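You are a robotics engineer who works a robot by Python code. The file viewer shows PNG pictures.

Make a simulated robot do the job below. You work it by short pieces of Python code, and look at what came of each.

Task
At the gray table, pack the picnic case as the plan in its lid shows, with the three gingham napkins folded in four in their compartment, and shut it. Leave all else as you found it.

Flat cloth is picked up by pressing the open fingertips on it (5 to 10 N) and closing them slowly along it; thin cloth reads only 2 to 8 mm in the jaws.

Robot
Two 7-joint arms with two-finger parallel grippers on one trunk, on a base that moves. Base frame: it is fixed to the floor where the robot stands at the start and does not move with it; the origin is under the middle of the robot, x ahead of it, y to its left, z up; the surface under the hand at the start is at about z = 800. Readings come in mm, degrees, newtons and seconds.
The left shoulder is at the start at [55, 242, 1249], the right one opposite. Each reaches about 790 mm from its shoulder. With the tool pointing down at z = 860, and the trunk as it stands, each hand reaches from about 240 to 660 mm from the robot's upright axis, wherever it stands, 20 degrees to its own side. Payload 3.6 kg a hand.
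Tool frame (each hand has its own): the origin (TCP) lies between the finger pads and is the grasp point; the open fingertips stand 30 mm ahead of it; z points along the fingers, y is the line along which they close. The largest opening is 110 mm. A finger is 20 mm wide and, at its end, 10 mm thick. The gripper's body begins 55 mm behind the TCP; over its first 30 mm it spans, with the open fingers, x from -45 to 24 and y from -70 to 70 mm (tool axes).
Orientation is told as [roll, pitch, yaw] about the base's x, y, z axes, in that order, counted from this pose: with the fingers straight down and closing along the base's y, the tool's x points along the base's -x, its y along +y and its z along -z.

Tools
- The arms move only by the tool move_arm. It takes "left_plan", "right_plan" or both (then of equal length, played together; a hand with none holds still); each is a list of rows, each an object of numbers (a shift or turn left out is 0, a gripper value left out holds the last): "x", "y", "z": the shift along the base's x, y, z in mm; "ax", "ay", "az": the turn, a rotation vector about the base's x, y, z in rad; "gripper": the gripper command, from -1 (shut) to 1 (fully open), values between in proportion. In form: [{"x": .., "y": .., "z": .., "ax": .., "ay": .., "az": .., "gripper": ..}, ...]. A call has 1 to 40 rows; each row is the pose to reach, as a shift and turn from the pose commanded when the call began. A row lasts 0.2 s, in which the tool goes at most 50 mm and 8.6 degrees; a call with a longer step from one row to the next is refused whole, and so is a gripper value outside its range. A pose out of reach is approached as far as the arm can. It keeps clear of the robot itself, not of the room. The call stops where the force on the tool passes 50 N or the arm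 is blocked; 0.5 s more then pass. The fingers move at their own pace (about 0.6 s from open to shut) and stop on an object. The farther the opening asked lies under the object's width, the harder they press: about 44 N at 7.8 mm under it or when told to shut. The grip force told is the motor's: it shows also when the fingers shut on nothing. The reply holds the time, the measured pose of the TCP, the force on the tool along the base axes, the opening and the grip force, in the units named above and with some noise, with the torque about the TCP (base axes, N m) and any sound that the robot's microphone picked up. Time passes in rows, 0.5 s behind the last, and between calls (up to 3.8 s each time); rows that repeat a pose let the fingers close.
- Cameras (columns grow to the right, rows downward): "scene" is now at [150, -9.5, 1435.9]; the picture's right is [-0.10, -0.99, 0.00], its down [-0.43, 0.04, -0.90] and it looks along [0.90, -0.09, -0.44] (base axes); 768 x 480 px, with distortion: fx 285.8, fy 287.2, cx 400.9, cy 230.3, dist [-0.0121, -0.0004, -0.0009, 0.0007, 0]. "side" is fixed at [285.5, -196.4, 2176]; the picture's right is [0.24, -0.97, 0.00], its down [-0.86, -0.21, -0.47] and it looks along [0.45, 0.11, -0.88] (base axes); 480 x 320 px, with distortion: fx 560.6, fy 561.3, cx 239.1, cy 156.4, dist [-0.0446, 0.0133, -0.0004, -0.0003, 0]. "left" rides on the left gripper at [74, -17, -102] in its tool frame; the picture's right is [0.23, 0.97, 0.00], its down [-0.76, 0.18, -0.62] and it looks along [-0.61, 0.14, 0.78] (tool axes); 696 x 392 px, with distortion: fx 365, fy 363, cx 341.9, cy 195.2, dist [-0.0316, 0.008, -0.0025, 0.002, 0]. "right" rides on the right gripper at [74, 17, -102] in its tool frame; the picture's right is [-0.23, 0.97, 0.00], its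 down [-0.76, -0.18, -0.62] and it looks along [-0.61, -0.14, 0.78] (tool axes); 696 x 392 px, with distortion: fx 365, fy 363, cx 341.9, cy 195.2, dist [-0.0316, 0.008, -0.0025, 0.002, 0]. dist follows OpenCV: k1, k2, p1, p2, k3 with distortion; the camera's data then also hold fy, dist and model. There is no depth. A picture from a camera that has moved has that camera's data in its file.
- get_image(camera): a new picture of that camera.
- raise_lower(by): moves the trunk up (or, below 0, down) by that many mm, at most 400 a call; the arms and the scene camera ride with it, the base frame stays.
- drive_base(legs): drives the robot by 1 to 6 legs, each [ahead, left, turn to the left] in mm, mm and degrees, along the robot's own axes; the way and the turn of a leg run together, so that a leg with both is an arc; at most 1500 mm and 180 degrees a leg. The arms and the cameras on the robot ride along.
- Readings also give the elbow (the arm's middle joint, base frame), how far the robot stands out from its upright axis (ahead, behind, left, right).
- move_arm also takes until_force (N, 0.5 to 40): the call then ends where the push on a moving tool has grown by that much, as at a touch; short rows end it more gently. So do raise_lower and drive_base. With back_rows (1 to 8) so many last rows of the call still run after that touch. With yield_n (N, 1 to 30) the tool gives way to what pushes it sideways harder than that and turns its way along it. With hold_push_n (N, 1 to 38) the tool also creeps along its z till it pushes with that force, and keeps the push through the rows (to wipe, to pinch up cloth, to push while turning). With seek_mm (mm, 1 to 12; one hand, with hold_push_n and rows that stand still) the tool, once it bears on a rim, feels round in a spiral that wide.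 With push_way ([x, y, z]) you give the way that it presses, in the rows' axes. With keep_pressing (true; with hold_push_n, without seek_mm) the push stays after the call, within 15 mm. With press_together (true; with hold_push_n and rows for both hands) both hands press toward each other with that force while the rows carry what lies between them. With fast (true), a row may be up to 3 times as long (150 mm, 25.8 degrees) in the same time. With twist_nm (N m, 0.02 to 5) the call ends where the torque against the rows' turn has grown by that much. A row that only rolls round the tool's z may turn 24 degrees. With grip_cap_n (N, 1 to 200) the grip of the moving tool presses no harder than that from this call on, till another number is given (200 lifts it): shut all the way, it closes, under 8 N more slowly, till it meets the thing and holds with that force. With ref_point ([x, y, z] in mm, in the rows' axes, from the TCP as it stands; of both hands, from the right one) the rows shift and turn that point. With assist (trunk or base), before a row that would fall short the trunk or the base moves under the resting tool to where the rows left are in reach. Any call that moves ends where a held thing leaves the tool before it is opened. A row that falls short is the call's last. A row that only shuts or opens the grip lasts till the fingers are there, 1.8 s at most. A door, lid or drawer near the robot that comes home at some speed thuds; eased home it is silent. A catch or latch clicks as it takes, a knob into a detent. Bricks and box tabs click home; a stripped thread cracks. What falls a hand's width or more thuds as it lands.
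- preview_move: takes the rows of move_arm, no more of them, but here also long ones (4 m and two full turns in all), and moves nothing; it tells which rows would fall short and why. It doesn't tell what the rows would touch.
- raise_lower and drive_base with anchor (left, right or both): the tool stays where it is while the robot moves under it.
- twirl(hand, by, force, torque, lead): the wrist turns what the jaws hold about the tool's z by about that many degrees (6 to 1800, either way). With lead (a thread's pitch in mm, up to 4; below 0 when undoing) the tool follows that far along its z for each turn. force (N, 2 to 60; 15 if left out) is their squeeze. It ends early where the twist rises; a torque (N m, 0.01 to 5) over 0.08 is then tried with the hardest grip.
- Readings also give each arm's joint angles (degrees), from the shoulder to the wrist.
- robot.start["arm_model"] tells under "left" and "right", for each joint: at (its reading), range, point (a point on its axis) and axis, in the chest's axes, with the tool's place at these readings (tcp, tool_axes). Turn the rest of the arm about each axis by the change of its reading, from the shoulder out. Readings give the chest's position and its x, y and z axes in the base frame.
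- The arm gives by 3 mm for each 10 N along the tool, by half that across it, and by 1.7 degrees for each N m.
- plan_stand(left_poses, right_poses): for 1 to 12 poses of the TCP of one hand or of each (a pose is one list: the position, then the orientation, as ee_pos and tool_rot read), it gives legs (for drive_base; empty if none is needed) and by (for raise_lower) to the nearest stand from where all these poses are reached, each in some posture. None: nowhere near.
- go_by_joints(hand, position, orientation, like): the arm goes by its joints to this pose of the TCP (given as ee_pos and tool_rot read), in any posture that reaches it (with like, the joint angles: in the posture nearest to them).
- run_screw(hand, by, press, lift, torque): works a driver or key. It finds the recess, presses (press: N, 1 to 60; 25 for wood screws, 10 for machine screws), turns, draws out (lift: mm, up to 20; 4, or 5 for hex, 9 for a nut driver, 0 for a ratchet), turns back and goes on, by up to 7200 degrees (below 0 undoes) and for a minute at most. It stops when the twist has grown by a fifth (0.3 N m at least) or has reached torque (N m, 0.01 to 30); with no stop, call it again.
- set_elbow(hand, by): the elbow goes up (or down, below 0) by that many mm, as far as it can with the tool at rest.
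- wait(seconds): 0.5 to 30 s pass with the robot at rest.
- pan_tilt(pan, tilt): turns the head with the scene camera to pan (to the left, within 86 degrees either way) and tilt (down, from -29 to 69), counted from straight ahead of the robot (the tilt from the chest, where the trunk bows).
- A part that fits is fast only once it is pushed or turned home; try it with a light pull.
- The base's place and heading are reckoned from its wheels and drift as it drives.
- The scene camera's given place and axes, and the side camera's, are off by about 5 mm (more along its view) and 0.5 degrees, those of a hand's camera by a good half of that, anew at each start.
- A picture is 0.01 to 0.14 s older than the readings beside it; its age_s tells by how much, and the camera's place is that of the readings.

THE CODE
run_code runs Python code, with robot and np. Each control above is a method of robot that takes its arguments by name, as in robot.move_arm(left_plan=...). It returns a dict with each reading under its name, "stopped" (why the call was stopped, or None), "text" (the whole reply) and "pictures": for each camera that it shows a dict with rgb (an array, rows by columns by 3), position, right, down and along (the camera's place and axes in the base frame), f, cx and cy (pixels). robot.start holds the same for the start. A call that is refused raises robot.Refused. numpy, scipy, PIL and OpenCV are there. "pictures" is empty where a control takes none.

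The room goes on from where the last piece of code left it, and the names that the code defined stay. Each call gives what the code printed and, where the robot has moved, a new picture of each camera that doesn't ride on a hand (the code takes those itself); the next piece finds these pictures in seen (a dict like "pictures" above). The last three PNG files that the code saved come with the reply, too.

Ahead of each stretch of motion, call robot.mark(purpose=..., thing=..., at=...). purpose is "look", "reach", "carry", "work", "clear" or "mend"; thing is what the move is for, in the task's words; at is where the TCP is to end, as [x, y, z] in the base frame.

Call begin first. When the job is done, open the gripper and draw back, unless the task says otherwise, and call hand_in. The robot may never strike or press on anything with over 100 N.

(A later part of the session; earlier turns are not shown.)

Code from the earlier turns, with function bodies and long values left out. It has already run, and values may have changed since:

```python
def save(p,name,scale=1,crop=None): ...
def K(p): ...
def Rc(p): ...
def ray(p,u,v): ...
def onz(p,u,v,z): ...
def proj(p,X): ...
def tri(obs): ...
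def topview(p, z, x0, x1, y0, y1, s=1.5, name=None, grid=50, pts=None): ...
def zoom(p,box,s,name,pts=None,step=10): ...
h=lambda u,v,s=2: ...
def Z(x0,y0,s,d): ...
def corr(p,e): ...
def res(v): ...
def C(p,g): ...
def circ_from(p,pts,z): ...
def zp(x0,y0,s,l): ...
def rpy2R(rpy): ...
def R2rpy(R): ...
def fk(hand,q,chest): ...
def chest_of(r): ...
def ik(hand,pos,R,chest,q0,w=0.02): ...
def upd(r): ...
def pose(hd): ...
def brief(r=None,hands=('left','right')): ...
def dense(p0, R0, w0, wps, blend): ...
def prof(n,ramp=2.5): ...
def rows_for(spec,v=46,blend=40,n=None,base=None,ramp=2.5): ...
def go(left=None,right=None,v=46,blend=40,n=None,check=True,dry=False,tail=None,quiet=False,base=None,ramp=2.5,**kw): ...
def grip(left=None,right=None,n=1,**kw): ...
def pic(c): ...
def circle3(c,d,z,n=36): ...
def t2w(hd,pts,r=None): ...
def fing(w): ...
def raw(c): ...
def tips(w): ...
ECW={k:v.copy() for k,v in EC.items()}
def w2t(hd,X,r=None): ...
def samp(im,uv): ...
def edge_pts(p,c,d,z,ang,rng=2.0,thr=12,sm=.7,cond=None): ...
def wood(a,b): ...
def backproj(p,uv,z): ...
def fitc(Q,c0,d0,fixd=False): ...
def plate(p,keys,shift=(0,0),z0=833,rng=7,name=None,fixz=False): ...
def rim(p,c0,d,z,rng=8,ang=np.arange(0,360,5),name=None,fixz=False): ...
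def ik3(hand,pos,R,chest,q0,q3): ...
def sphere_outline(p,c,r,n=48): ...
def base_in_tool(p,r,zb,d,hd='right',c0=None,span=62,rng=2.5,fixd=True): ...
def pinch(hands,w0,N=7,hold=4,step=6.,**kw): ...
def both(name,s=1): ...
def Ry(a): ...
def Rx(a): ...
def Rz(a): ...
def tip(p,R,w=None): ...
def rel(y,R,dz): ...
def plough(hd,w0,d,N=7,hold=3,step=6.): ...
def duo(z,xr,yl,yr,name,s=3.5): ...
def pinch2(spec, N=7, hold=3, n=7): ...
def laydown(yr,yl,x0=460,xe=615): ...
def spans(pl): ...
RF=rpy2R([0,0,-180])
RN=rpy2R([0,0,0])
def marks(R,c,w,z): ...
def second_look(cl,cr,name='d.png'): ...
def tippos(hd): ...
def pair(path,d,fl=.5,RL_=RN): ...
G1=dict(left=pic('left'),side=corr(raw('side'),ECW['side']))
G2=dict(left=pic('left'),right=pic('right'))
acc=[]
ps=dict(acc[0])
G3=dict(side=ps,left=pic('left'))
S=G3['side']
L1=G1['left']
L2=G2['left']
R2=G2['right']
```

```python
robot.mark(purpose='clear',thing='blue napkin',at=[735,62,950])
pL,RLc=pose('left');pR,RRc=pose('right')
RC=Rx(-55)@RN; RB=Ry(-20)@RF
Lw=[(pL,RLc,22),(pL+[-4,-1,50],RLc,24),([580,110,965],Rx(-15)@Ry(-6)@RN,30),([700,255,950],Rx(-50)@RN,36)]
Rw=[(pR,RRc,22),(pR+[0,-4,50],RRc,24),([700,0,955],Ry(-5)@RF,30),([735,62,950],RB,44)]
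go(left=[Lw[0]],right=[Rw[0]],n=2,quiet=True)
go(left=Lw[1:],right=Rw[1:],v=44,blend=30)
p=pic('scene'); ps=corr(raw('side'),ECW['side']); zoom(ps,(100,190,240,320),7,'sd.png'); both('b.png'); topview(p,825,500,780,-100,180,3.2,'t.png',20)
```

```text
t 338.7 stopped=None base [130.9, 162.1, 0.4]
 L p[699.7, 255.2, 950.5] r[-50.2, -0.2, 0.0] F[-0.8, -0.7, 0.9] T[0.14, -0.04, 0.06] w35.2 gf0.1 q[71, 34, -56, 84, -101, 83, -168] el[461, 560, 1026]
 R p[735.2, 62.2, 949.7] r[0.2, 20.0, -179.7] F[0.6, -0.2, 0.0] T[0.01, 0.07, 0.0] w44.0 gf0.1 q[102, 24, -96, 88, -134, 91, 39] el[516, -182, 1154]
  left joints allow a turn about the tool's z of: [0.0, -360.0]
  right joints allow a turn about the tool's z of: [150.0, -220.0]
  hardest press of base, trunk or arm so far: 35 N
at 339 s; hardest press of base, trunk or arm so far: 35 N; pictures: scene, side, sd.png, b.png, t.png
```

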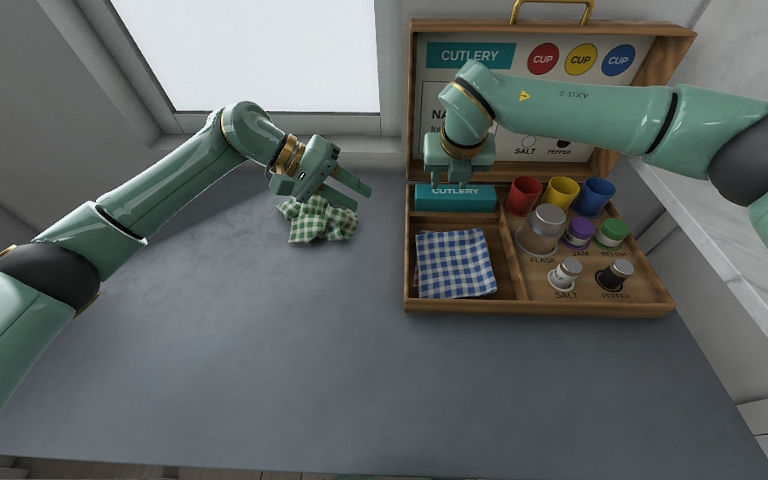

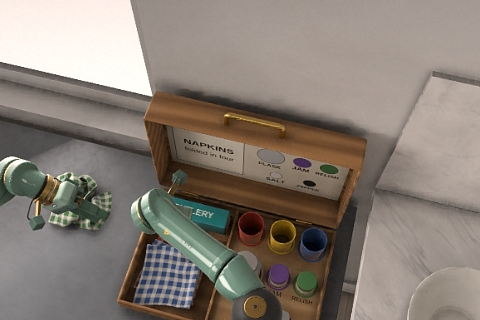

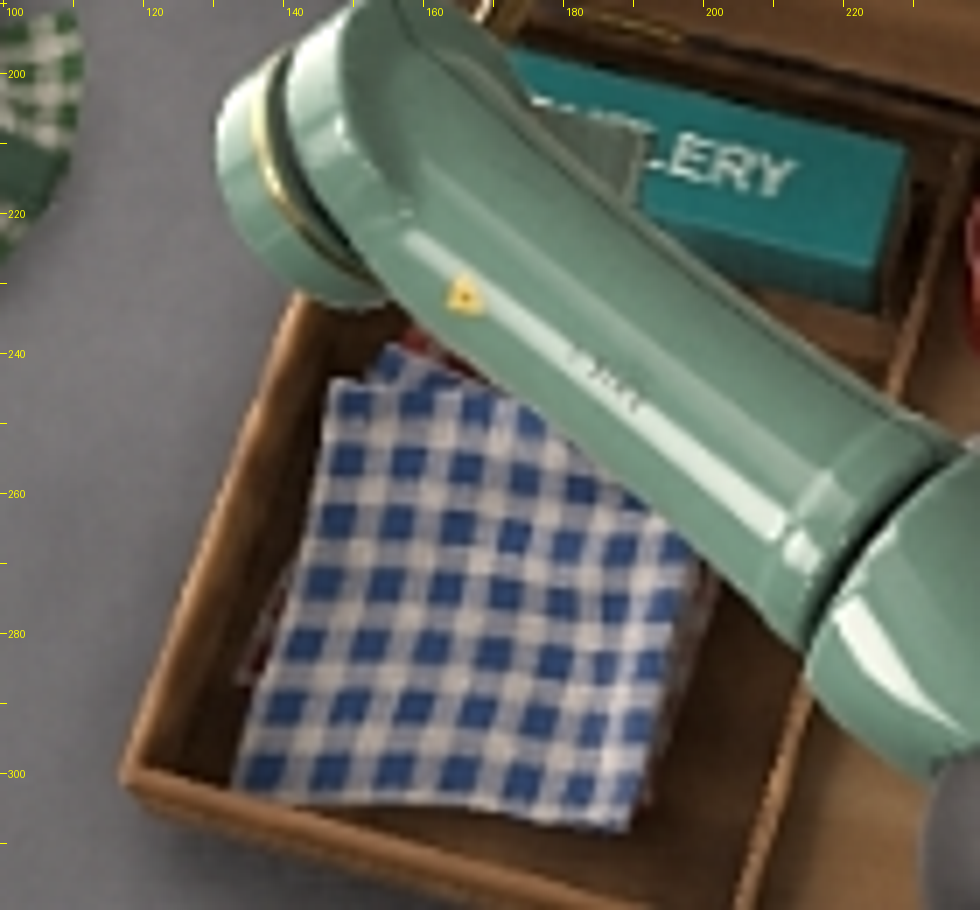

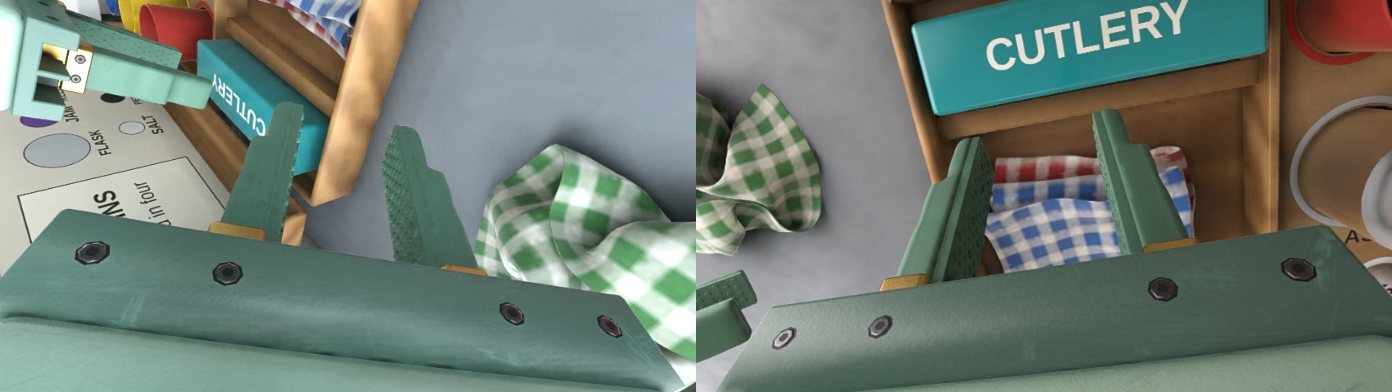

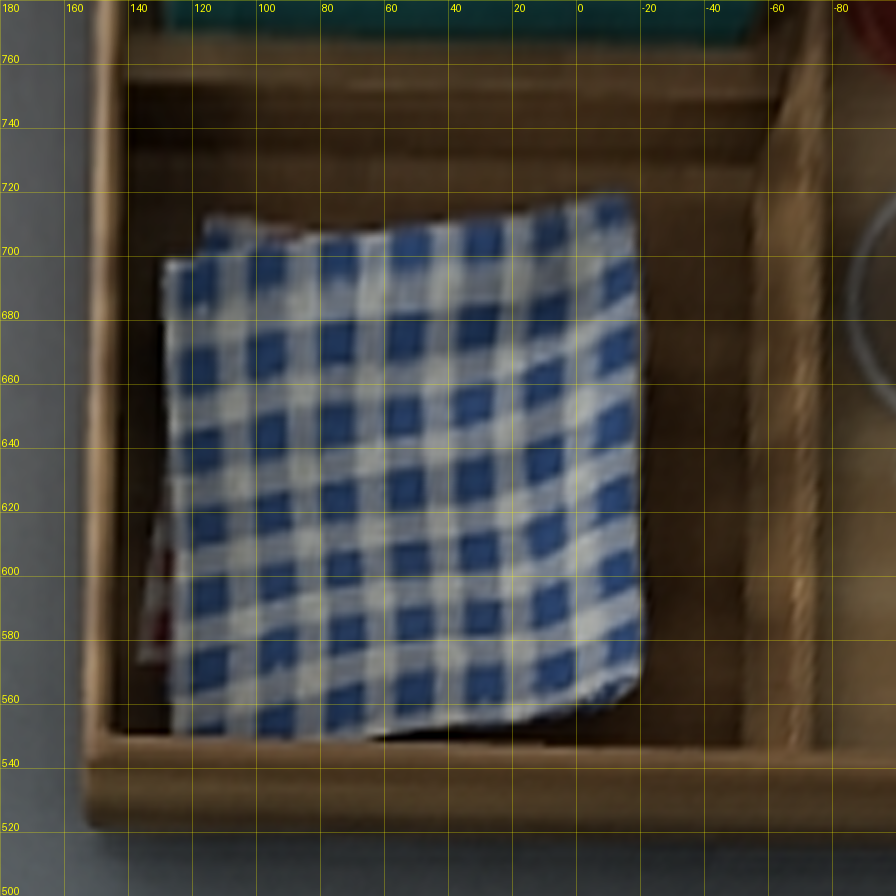

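```python
G4=dict(left=pic('left'),right=pic('right'),scene=p)
robot.mark(purpose='reach',thing='green napkin',at=[735,282,950])
r=upd(robot.drive_base(legs=[[0,222,0]])); brief(r)
G5=dict(left=pic('left'),right=pic('right'),scene=pic('scene'))
save(G5['left'],'l.png',2); save(G5['right'],'r.png',2); zoom(G4['right'],(0,60,160,250),5,'z1.png')
```

```text
t 340.7 stopped=None base [132.4, 377.2, 0.5]
 L p[699.9, 472.3, 950.2] r[-50.2, -0.2, 0.0] F[-0.5, -0.1, 0.4] T[0.05, -0.02, 0.04] w35.2 gf0.1 q[71, 34, -56, 83, -101, 83, -168] el[461, 776, 1026]
 R p[734.9, 279.1, 949.9] r[0.2, 20.0, -179.7] F[0.0, 0.1, 0.1] T[-0.02, 0.0, 0.0] w44.0 gf0.1 q[103, 24, -96, 88, -134, 91, 39] el[516, 35, 1154]
  hardest press of base, trunk or arm so far: 35 N
at 341 s; hardest press of base, trunk or arm so far: 35 N; pictures: scene, side, l.png, r.png, z1.png
```

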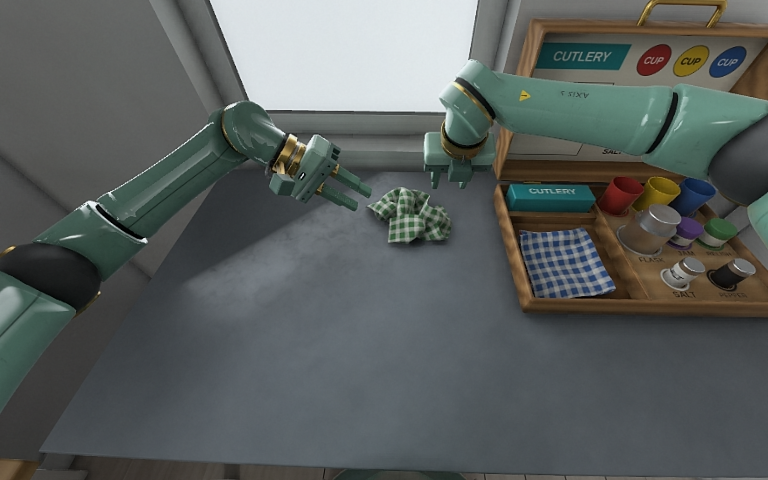

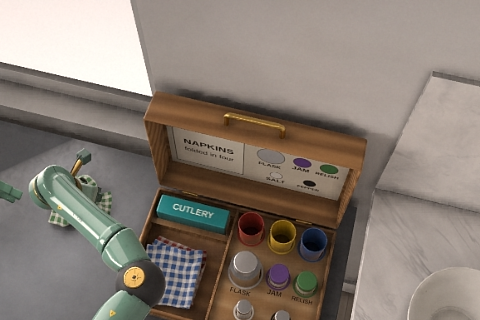

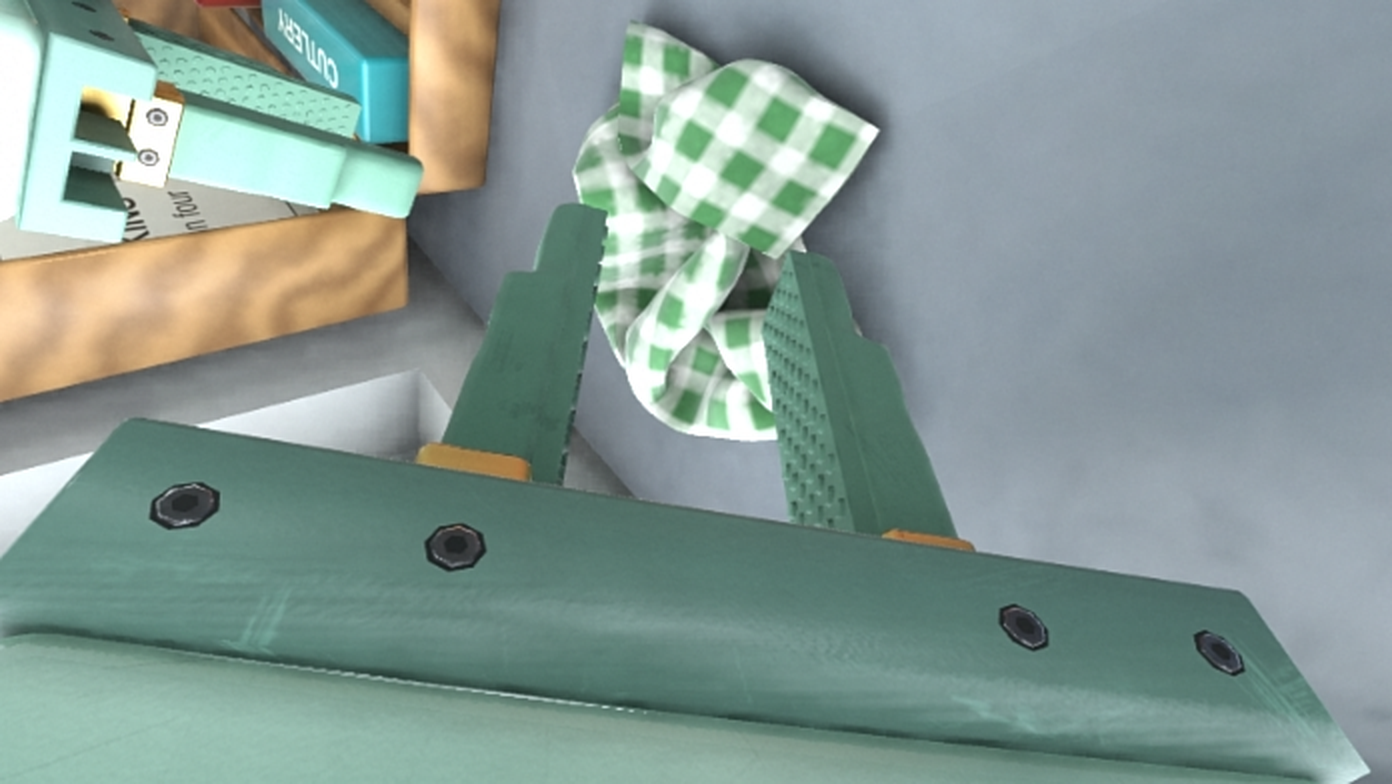

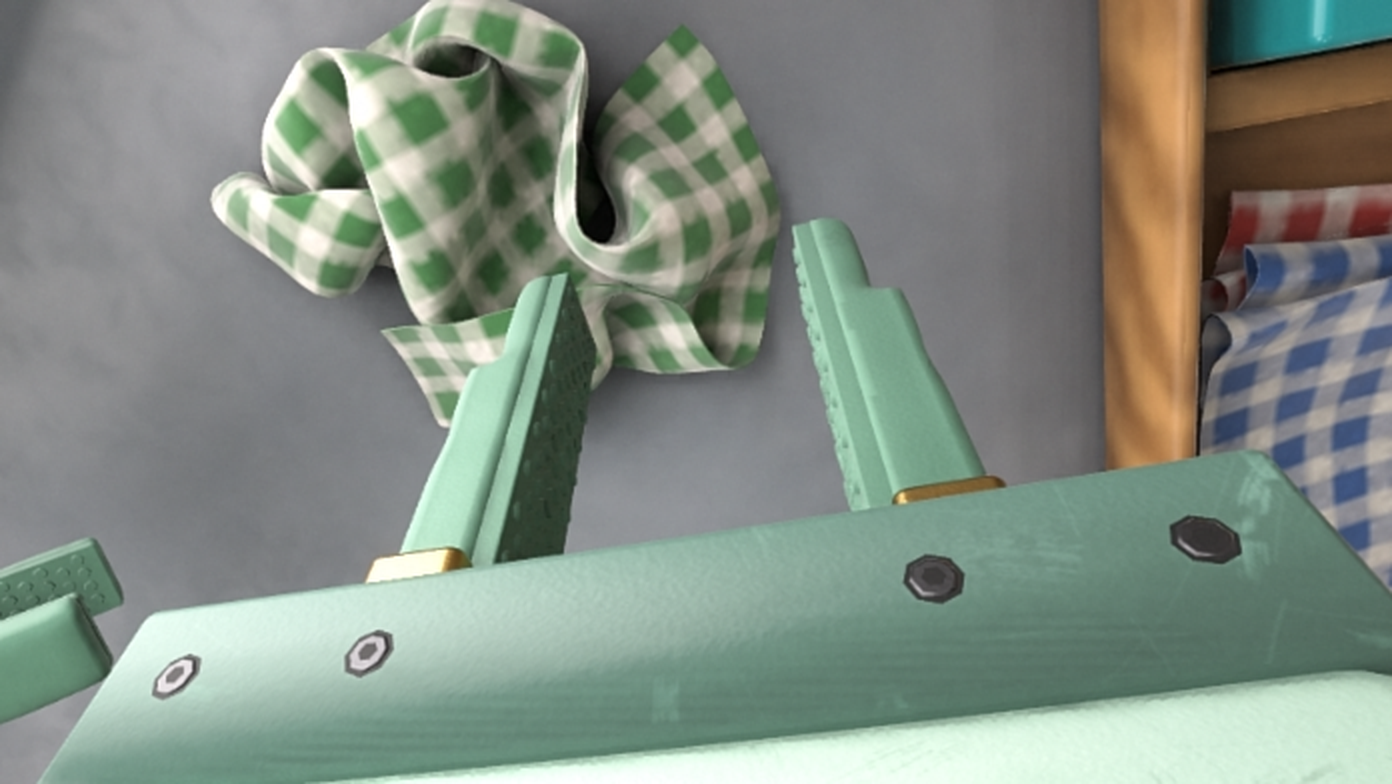

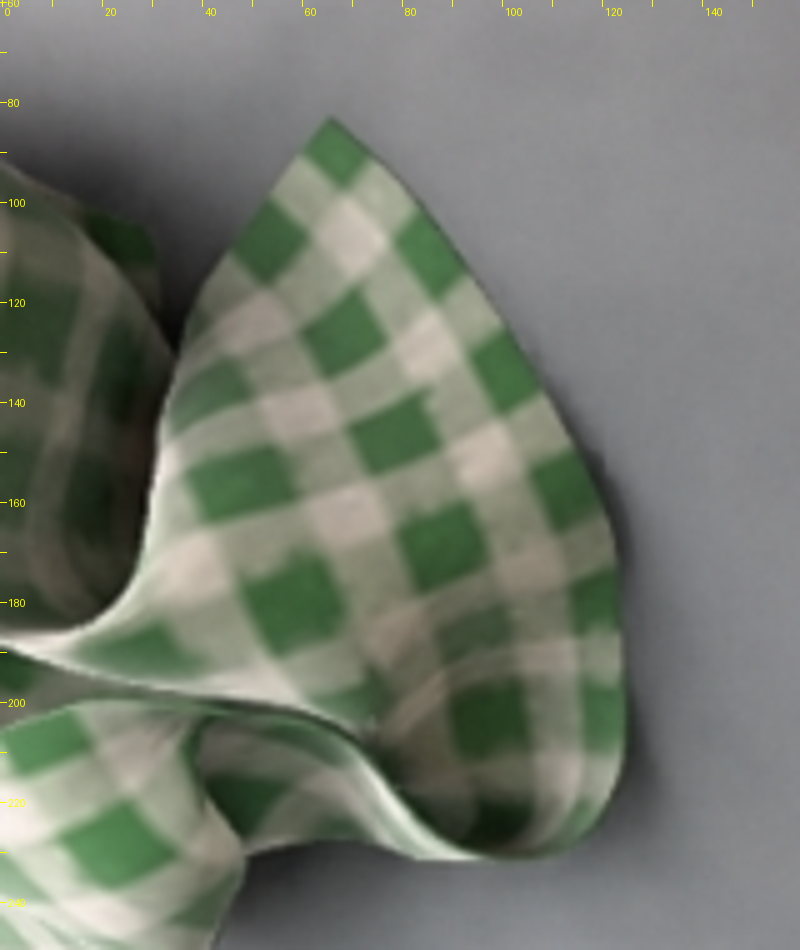

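```python
R4,R5,L5,S5=G4['right'],G5['right'],G5['left'],G5['scene']
zoom(R5,(260,0,410,150),6,'z1.png'); zoom(L5,(320,20,450,170),6,'z2.png'); zoom(S5,(360,180,460,250),10,'z3.png')
for nm,obs in dict(
 B=[(R4,65.5,83),(R5,341.5,12)],
 s12=[(R4,86,109),(R5,358.5,46)],
 s13=[(R4,100,133),(R5,371,72)],
 s14=[(R4,113,158),(R5,382,104)],
 s21=[(R4,54,107),(R5,321,42)],
 s22=[(R4,68,126),(R5,338,63)],
 s23=[(R4,79,147),(R5,354,84)],
 C=[(L5,389.5,129),(R5,191,165)],
 Cf=[(L5,440,65),(R5,222,213)],
 ).items():
    P,e=tri(obs); print(nm,np.round(P,1),e)
print('C L2',tri([(L2,477,188),(L5,389.5,129)]),'Cf',tri([(L2,495,143),(L5,440,65),(L1,287,96.5)]))
```

```text
B [811.7 273.9 795.8] [0.3, 0.3]
s12 [789.1 266.8 794.7] [0.6, 0.6]
s13 [769.8 261.5 797.2] [0.0, 0.0]
s14 [747.7 257.8 799.2] [1.1, 1.1]
s21 [796.6 291.8 795.9] [0.1, 0.1]
s22 [780.3 282.7 800.8] [0.0, 0.0]
s23 [763.9 274.3 808.6] [0.6, 0.6]
C [739.6 397.1 831.7] [4.6, 4.6]
Cf [692.9 399.6 805.5] [4.7, 4.7]
C L2 (array([740.3, 402.4, 835.6]), [1.1, 1.1]) Cf (array([694.5, 402.4, 807.9]), [2.1, 1.9, 2.8])
at 341 s; hardest press of base, trunk or arm so far: 35 N; pictures: z1.png, z2.png, z3.png
```

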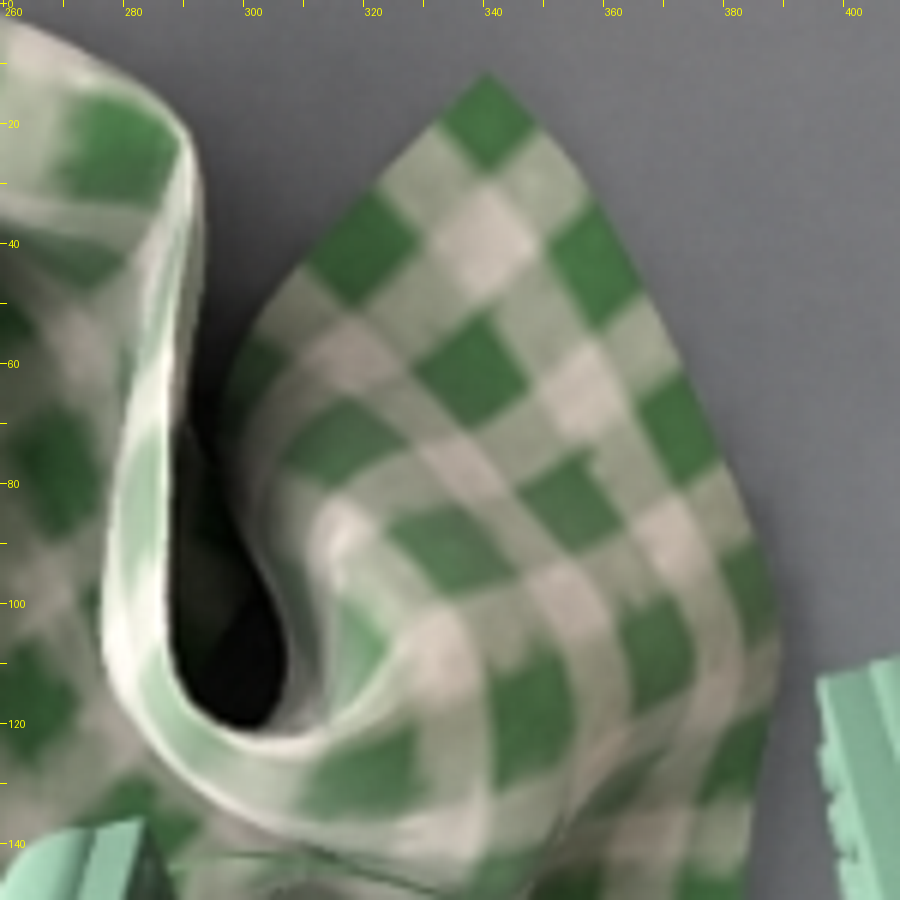

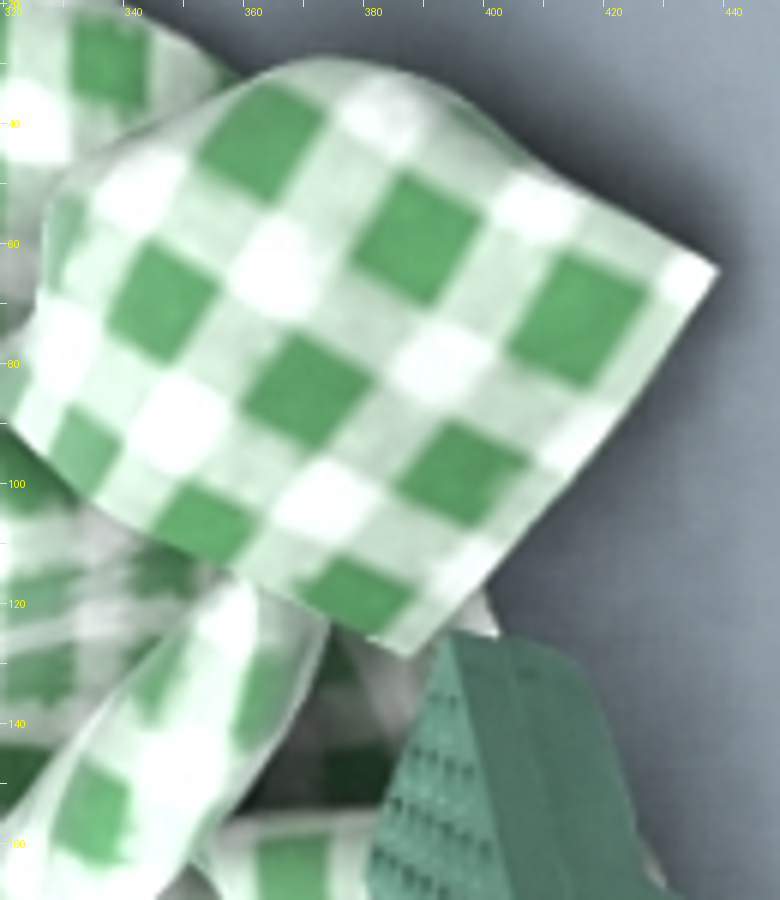

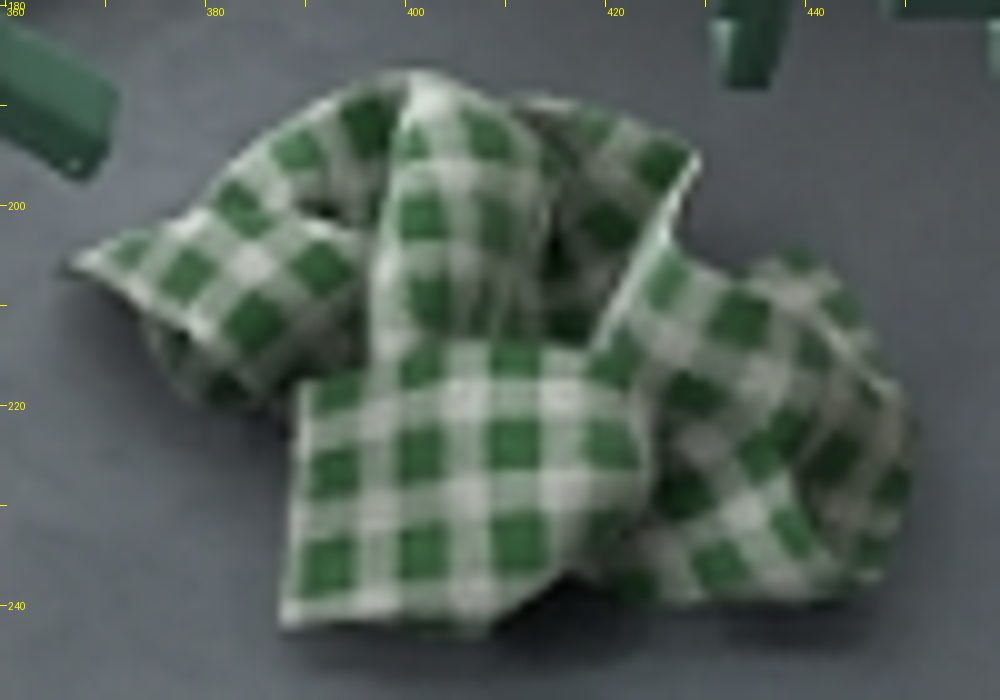

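```python
off=np.array([0,0,0.])
for nm,obs in dict(
 rimtop=[(S5,429,195),(R5,290,21)],
 sq_ridge=[(S5,433.5,211),(R5,319,127)],
 sq_ridge2=[(S5,426,207),(R5,292,127)],
 loop=[(S5,446,238.5),(R5,368,185)],
 ).items():
    P,e=tri(obs); print(nm,np.round(P,1),e)
Bc=onz(R5,341,11,801); e1=onz(R5,368,50,801)-Bc; e1/=np.linalg.norm(e1); n1=onz(R5,311,42,801)-Bc; n1/=np.linalg.norm(n1); print(Bc,e1,n1)
topview(R5,801,720,830,230,340,8,'t.png',10)
```

```text
rimtop [809.5 306.4 835.7] [3.5, 3.5]
sq_ridge [746.4 301.4 846.9] [3.1, 3.1]
sq_ridge2 [750.8 317.2 854. ] [4.2, 4.2]
loop [694.1 278.  816.8] [0.2, 0.2]
[811.93328433 273.92880708 801.        ] [-0.90489984 -0.42562458  0.        ] [-0.51446398  0.85751199  0.        ]
at 341 s; hardest press of base, trunk or arm so far: 35 N; pictures: t.png
```

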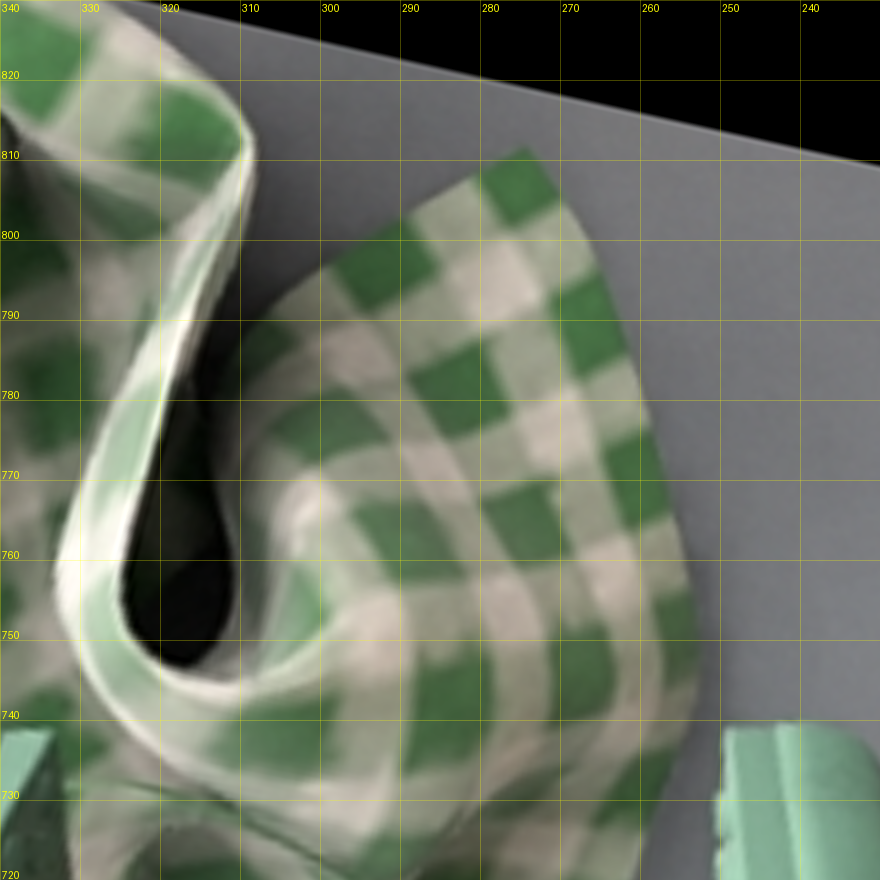

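```python
RC=Rx(-55)@RN; RB=Rz(20)@Ry(-12)@Rx(2)@RF
Lw=[([722,460,880],RC,40),([726,442,854],RC,40)]
Rw=[tip([785,275,880],RB,35),tip([792.5,277.5,835],RB,35)]
go(left=Lw+[([726,401.2,853.6],RC,40)],right=Rw+[tip([792.5,277.5,802],RB,35)],v=30,blend=15,dry=True)
robot.mark(purpose='reach',thing='green napkin',at=[787,274,864])
go(left=Lw,right=Rw,v=30,blend=15)
L6,R6=pic('left'),pic('right')
cB=[792.5,277.5]
topview(R6,801,740,840,230,340,7,'t.png',10,pts=marks(Rz(20)@RF,cB,35,801)); save(L6,'l.png',2); save(R6,'r.png',1.5)
```

```text
9 rows: left hand would fall short: row 3, 4, 5, 6, 7, 8, 9 (row 3: joint 7 at its end (1 is at the shoulder); short by 9.0 mm and 1.0 degrees; another posture of the arm reaches the last pose; with assist the robot looks for a place from which the rows are in reach)
NOT MOVED: left hand would fall short: row 3, 4, 5, 6, 7, 8 (row 3: joint 7 at its end (1 is at the shoulder); short by 3.0 mm and 0.0 degrees; another posture of the arm reaches the last pose; with assist the robot looks for a place from which the rows are in reach)
Traceback (most recent call last):
  File "code136", line 7, in <module>
    go(left=Lw,right=Rw,v=30,blend=15)
    ~~^^^^^^^^^^^^^^^^^^^^^^^^^^^^^^^^
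  File "code11", line 62, in go
    print('NOT MOVED:',pv['text']);raise RuntimeError('short')
                                   ^^^^^^^^^^^^^^^^^^^^^^^^^^^
RuntimeError: short
at 341 s; hardest press of base, trunk or arm so far: 35 N; pictures: scene, side
```

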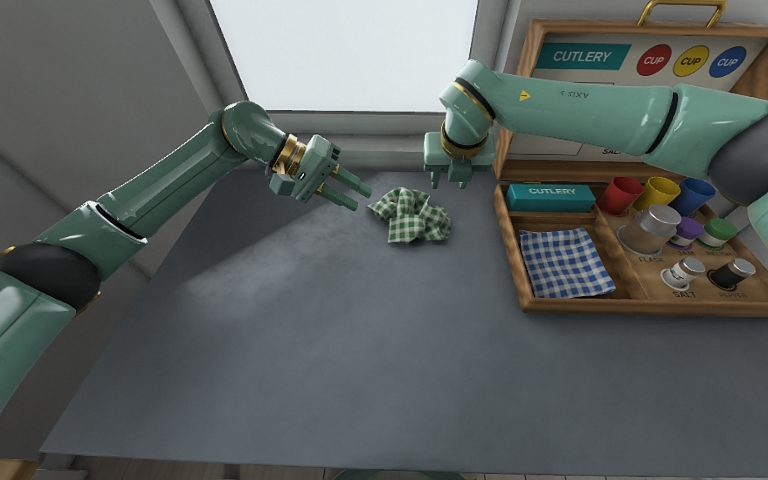

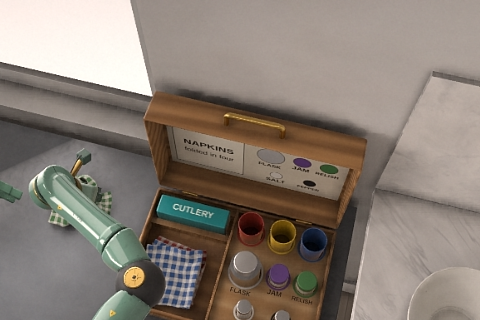

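```python
for yw in (8,14,20):
    RC=Rz(yw)@Rx(-55)@RN
    low=np.array([729,387.5,817.]); tc=low-20*RC[:,1]; TC=tc-30*RC[:,2]
    Lw=[(TC+[-4,55,26],RC,40),(TC+[0,40,0],RC,40)]
    print(yw,np.round(TC,1)); go(left=Lw+[(TC,RC,40),(TC+[-20,10,100],RC,40),([440,540,1090],Rx(-50)@RN,40)],v=40,blend=15,dry=True)
```

```text
8 [727.2 400.5 850.6]
17 rows: every row is in reach
14 [725.8 400.2 850.6]
17 rows: every row is in reach
20 [724.5 399.8 850.6]
18 rows: every row is in reach
at 341 s; hardest press of base, trunk or arm so far: 35 N; pictures: scene, side
```

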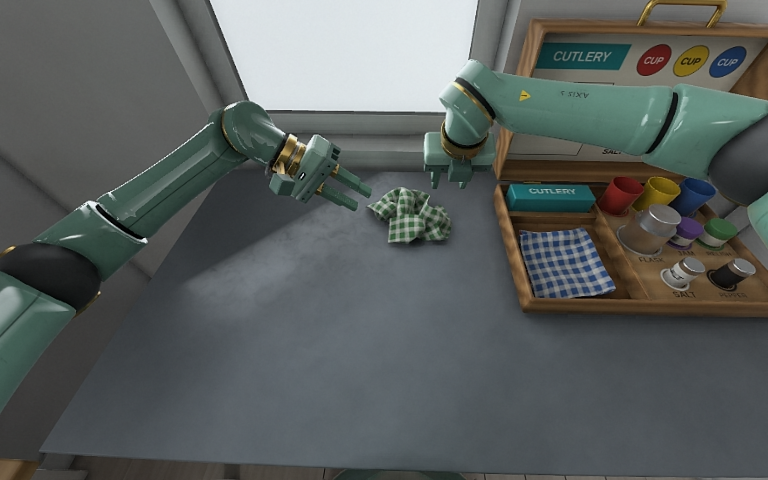

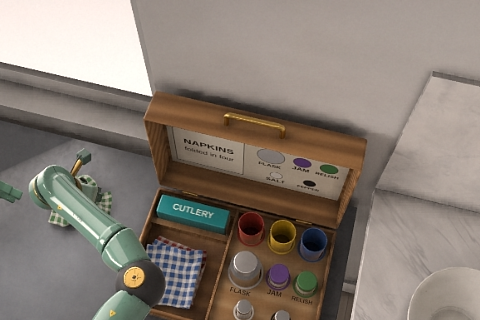

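```python
RC=Rz(10)@Rx(-55)@RN
low=np.array([729,387.5,817.]); tc=low-20*RC[:,1]; TC=tc-30*RC[:,2]
Lw=[(TC+[-4,55,26],RC,40),(TC+[0,36,0],RC,40)]
robot.mark(purpose='reach',thing='green napkin',at=[787,274,864])
go(left=Lw,right=Rw,v=30,blend=15)
L6,R6=pic('left'),pic('right')
cB=[792.5,277.5]
topview(R6,801,740,840,230,340,7,'t.png',10,pts=marks(Rz(20)@RF,cB,35,801)); save(L6,'l.png',2); save(R6,'r.png',1.5)
```

```text
t 342.8 stopped=None base [132.4, 376.7, 0.5]
 L p[726.8, 435.3, 850.4] r[-55.0, 0.2, 9.7] F[-0.5, -0.4, 0.8] T[0.1, 0.0, 0.05] w38.2 gf0.1 q[60, 26, -55, 72, -101, 66, -167] el[450, 734, 970]
 R p[786.6, 273.6, 864.6] r[-1.9, 12.0, -160.2] F[0.4, 0.2, -0.1] T[-0.04, 0.04, 0.0] w35.0 gf0.1 q[93, 16, -95, 58, -119, 81, 1] el[525, 81, 1102]
  left joints allow a turn about the tool's z of: [0.0, -360.0]
  right joints allow a turn about the tool's z of: [190.0, -170.0]
  hardest press of base, trunk or arm so far: 35 N
at 343 s; hardest press of base, trunk or arm so far: 35 N; pictures: scene, side, t.png, l.png, r.png
```

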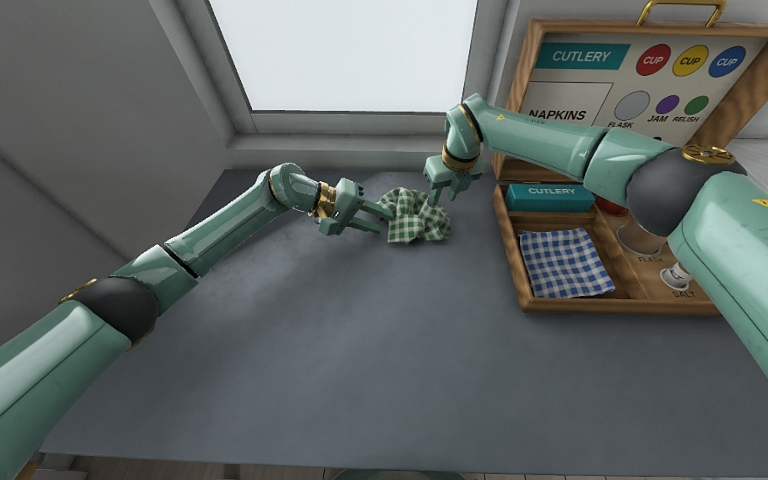

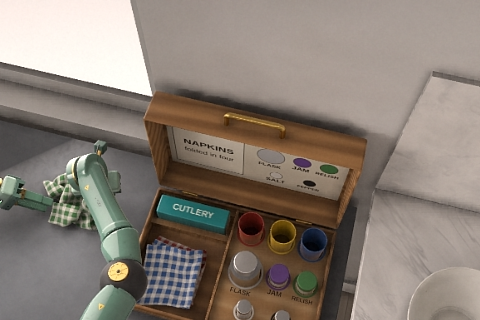

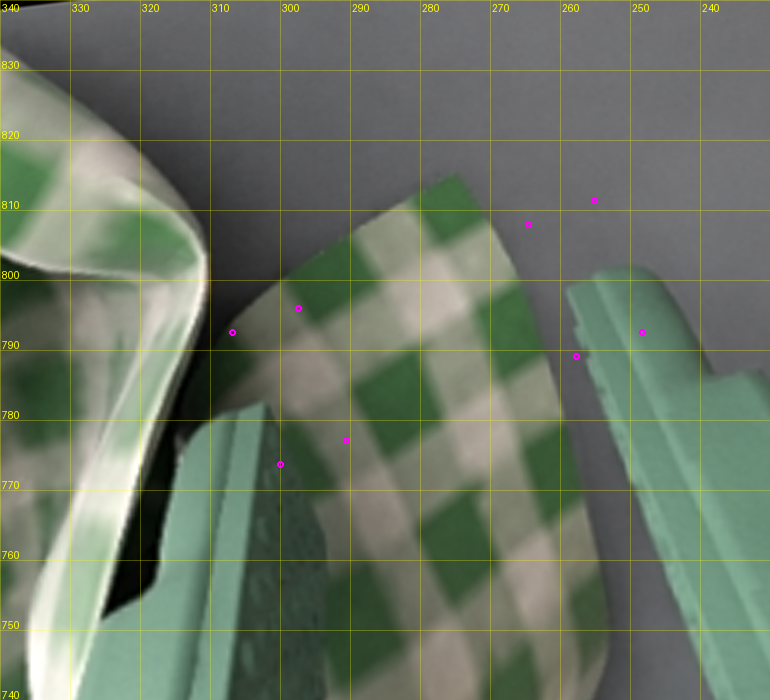

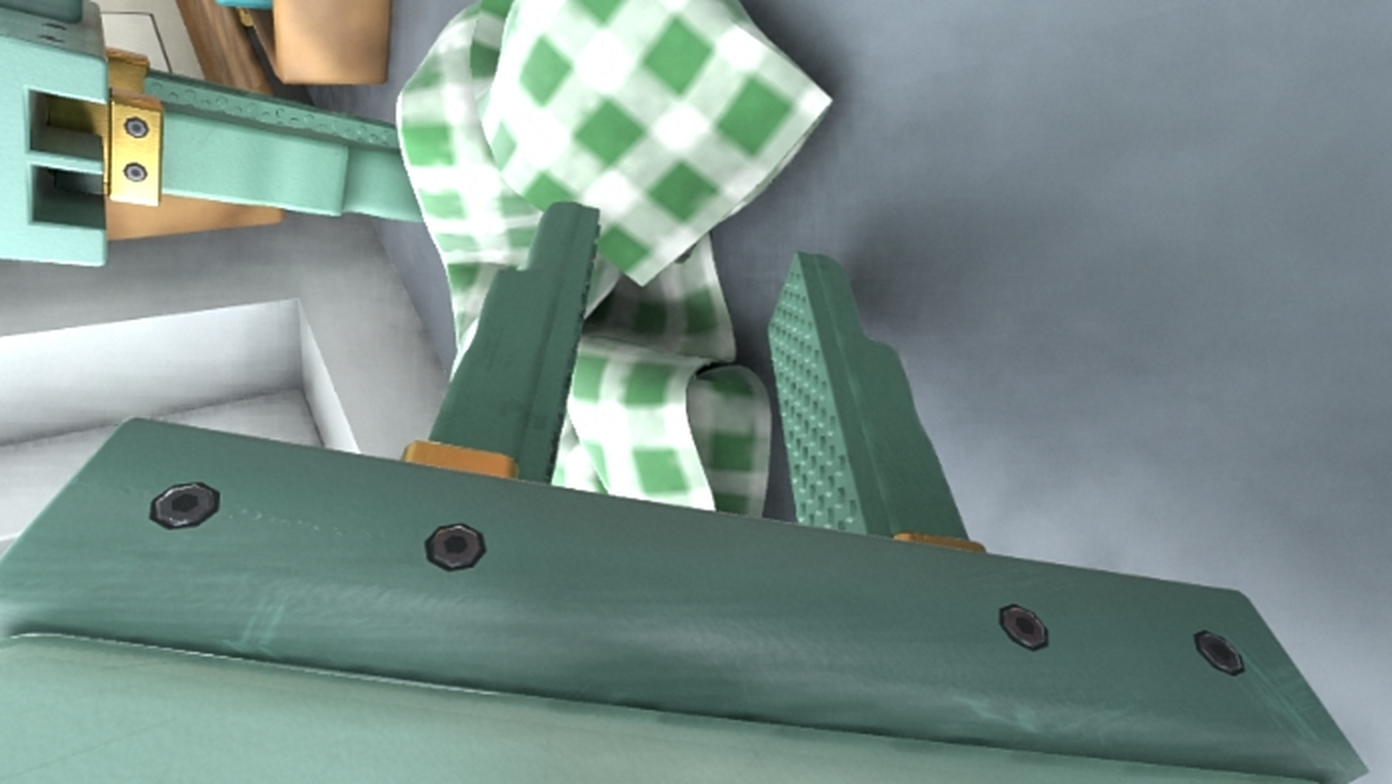

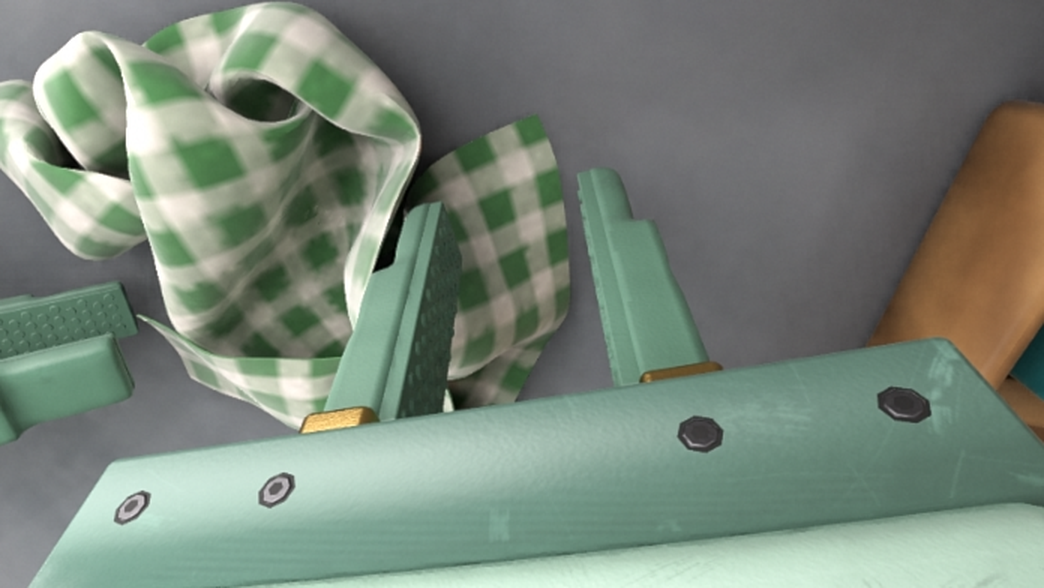

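```python
Cc,e=tri([(L5,389.5,129),(L6,320,142.5)]); Cf,e2=tri([(L5,440,65),(L6,415.5,50)]); print(Cc,e,Cf,e2)
TC2=TC+(Cc-np.array([740.3,402.4,835.6]))*np.array([1,1,0.5]); print(TC2)
if np.linalg.norm(TC2-TC)<8:
    robot.mark(purpose='reach',thing='green napkin',at=[790,275,833])
    go(left=[(TC2+[0,18,0],RC,40),(TC2,RC,40)],right=[tip([795.5,278,820],RB,35),tip([795.5,278,804],RB,35)],v=12,blend=6)
    both('b.png',1); save(pic('left'),'l.png',2)
```

```text
[741.2 402.6 836.4] [0.3, 0.3] [696.6 403.5 807.4] [0.4, 0.4]
[727.62468227 400.60396809 850.99033398]
t 344.6 stopped=None base [132.4, 376.7, 0.5]
 L p[727.1, 400.4, 851.6] r[-55.0, -0.2, 10.2] F[0.0, -0.4, 0.5] T[0.08, 0.04, 0.0] w38.2 gf0.0 q[61, 22, -56, 72, -104, 63, -162] el[457, 714, 968]
 R p[789.6, 274.9, 832.9] r[-1.9, 12.0, -159.8] F[0.7, 0.1, 0.1] T[-0.03, 0.09, 0.01] w35.0 gf0.0 q[90, 13, -95, 53, -119, 77, 0] el[523, 93, 1084]
  left joints allow a turn about the tool's z of: [10.0, -360.0]
  right joints allow a turn about the tool's z of: [190.0, -170.0]
  hardest press of base, trunk or arm so far: 35 N
at 345 s; hardest press of base, trunk or arm so far: 35 N; pictures: scene, side, b.png, l.png
```

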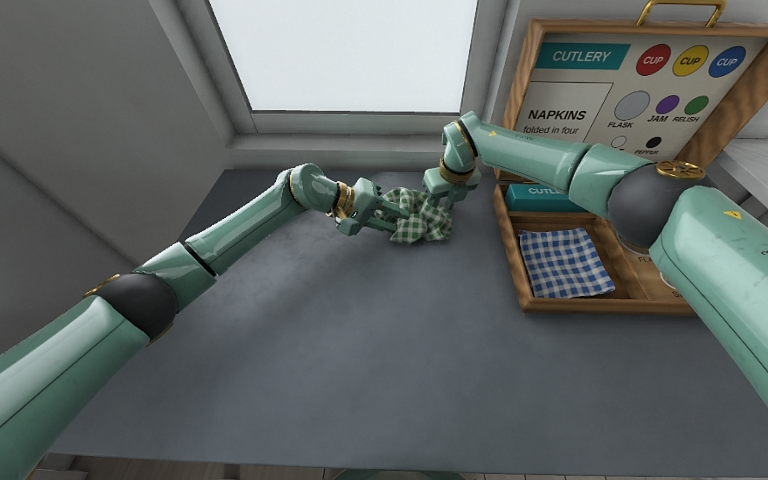

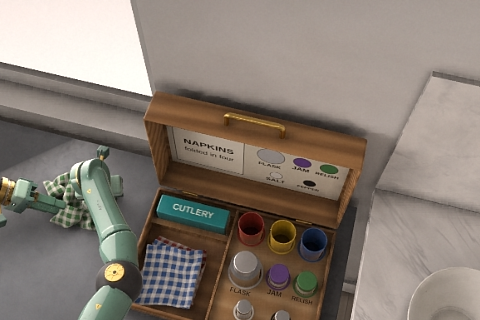

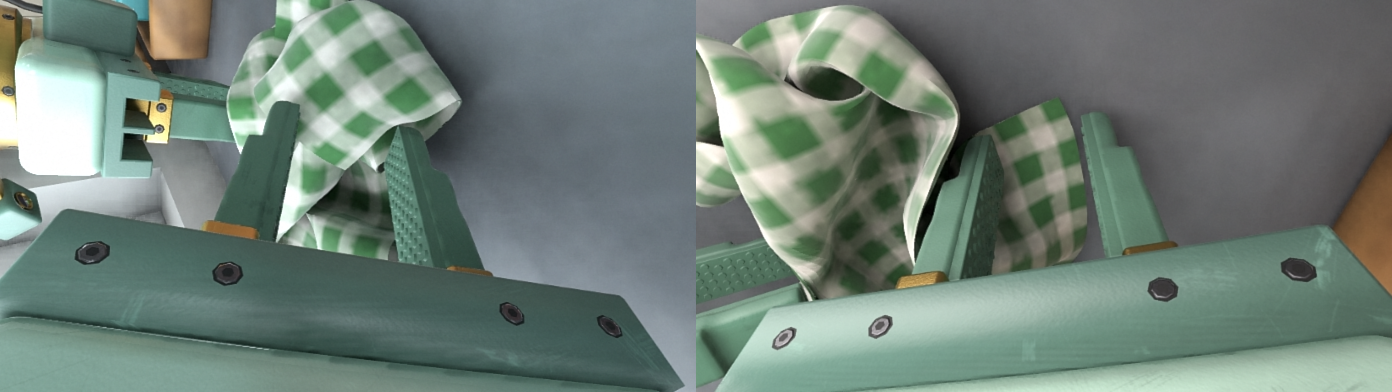

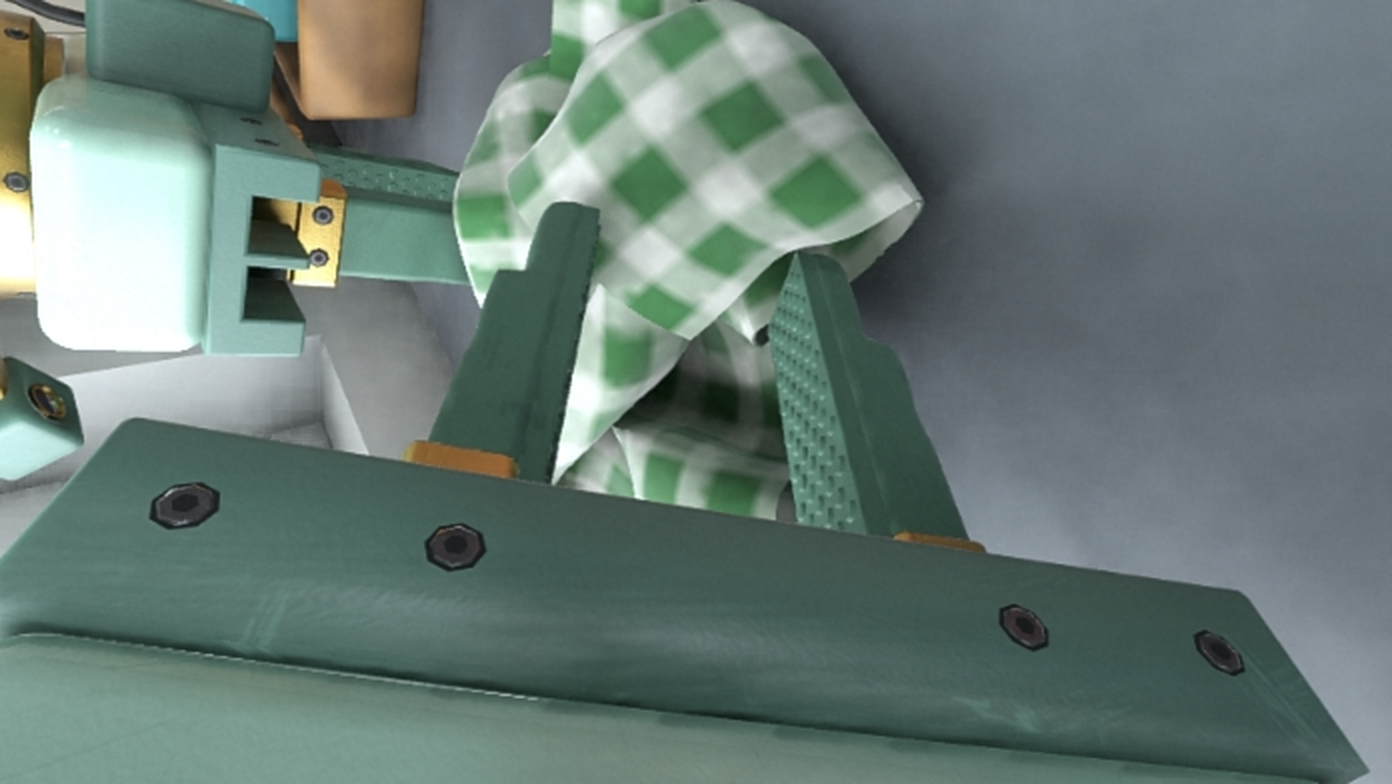

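```python
L7,R7,S7=pic('left'),pic('right'),pic('scene')
zoom(R7,(0,200,180,320),6,'z1.png'); zoom(S7,(365,195,440,250),14,'z2.png'); ps=corr(raw('side'),ECW['side']); zoom(ps,(25,180,95,235),14,'z3.png')
```

```text
at 345 s; hardest press of base, trunk or arm so far: 35 N; pictures: z1.png, z2.png, z3.png
```

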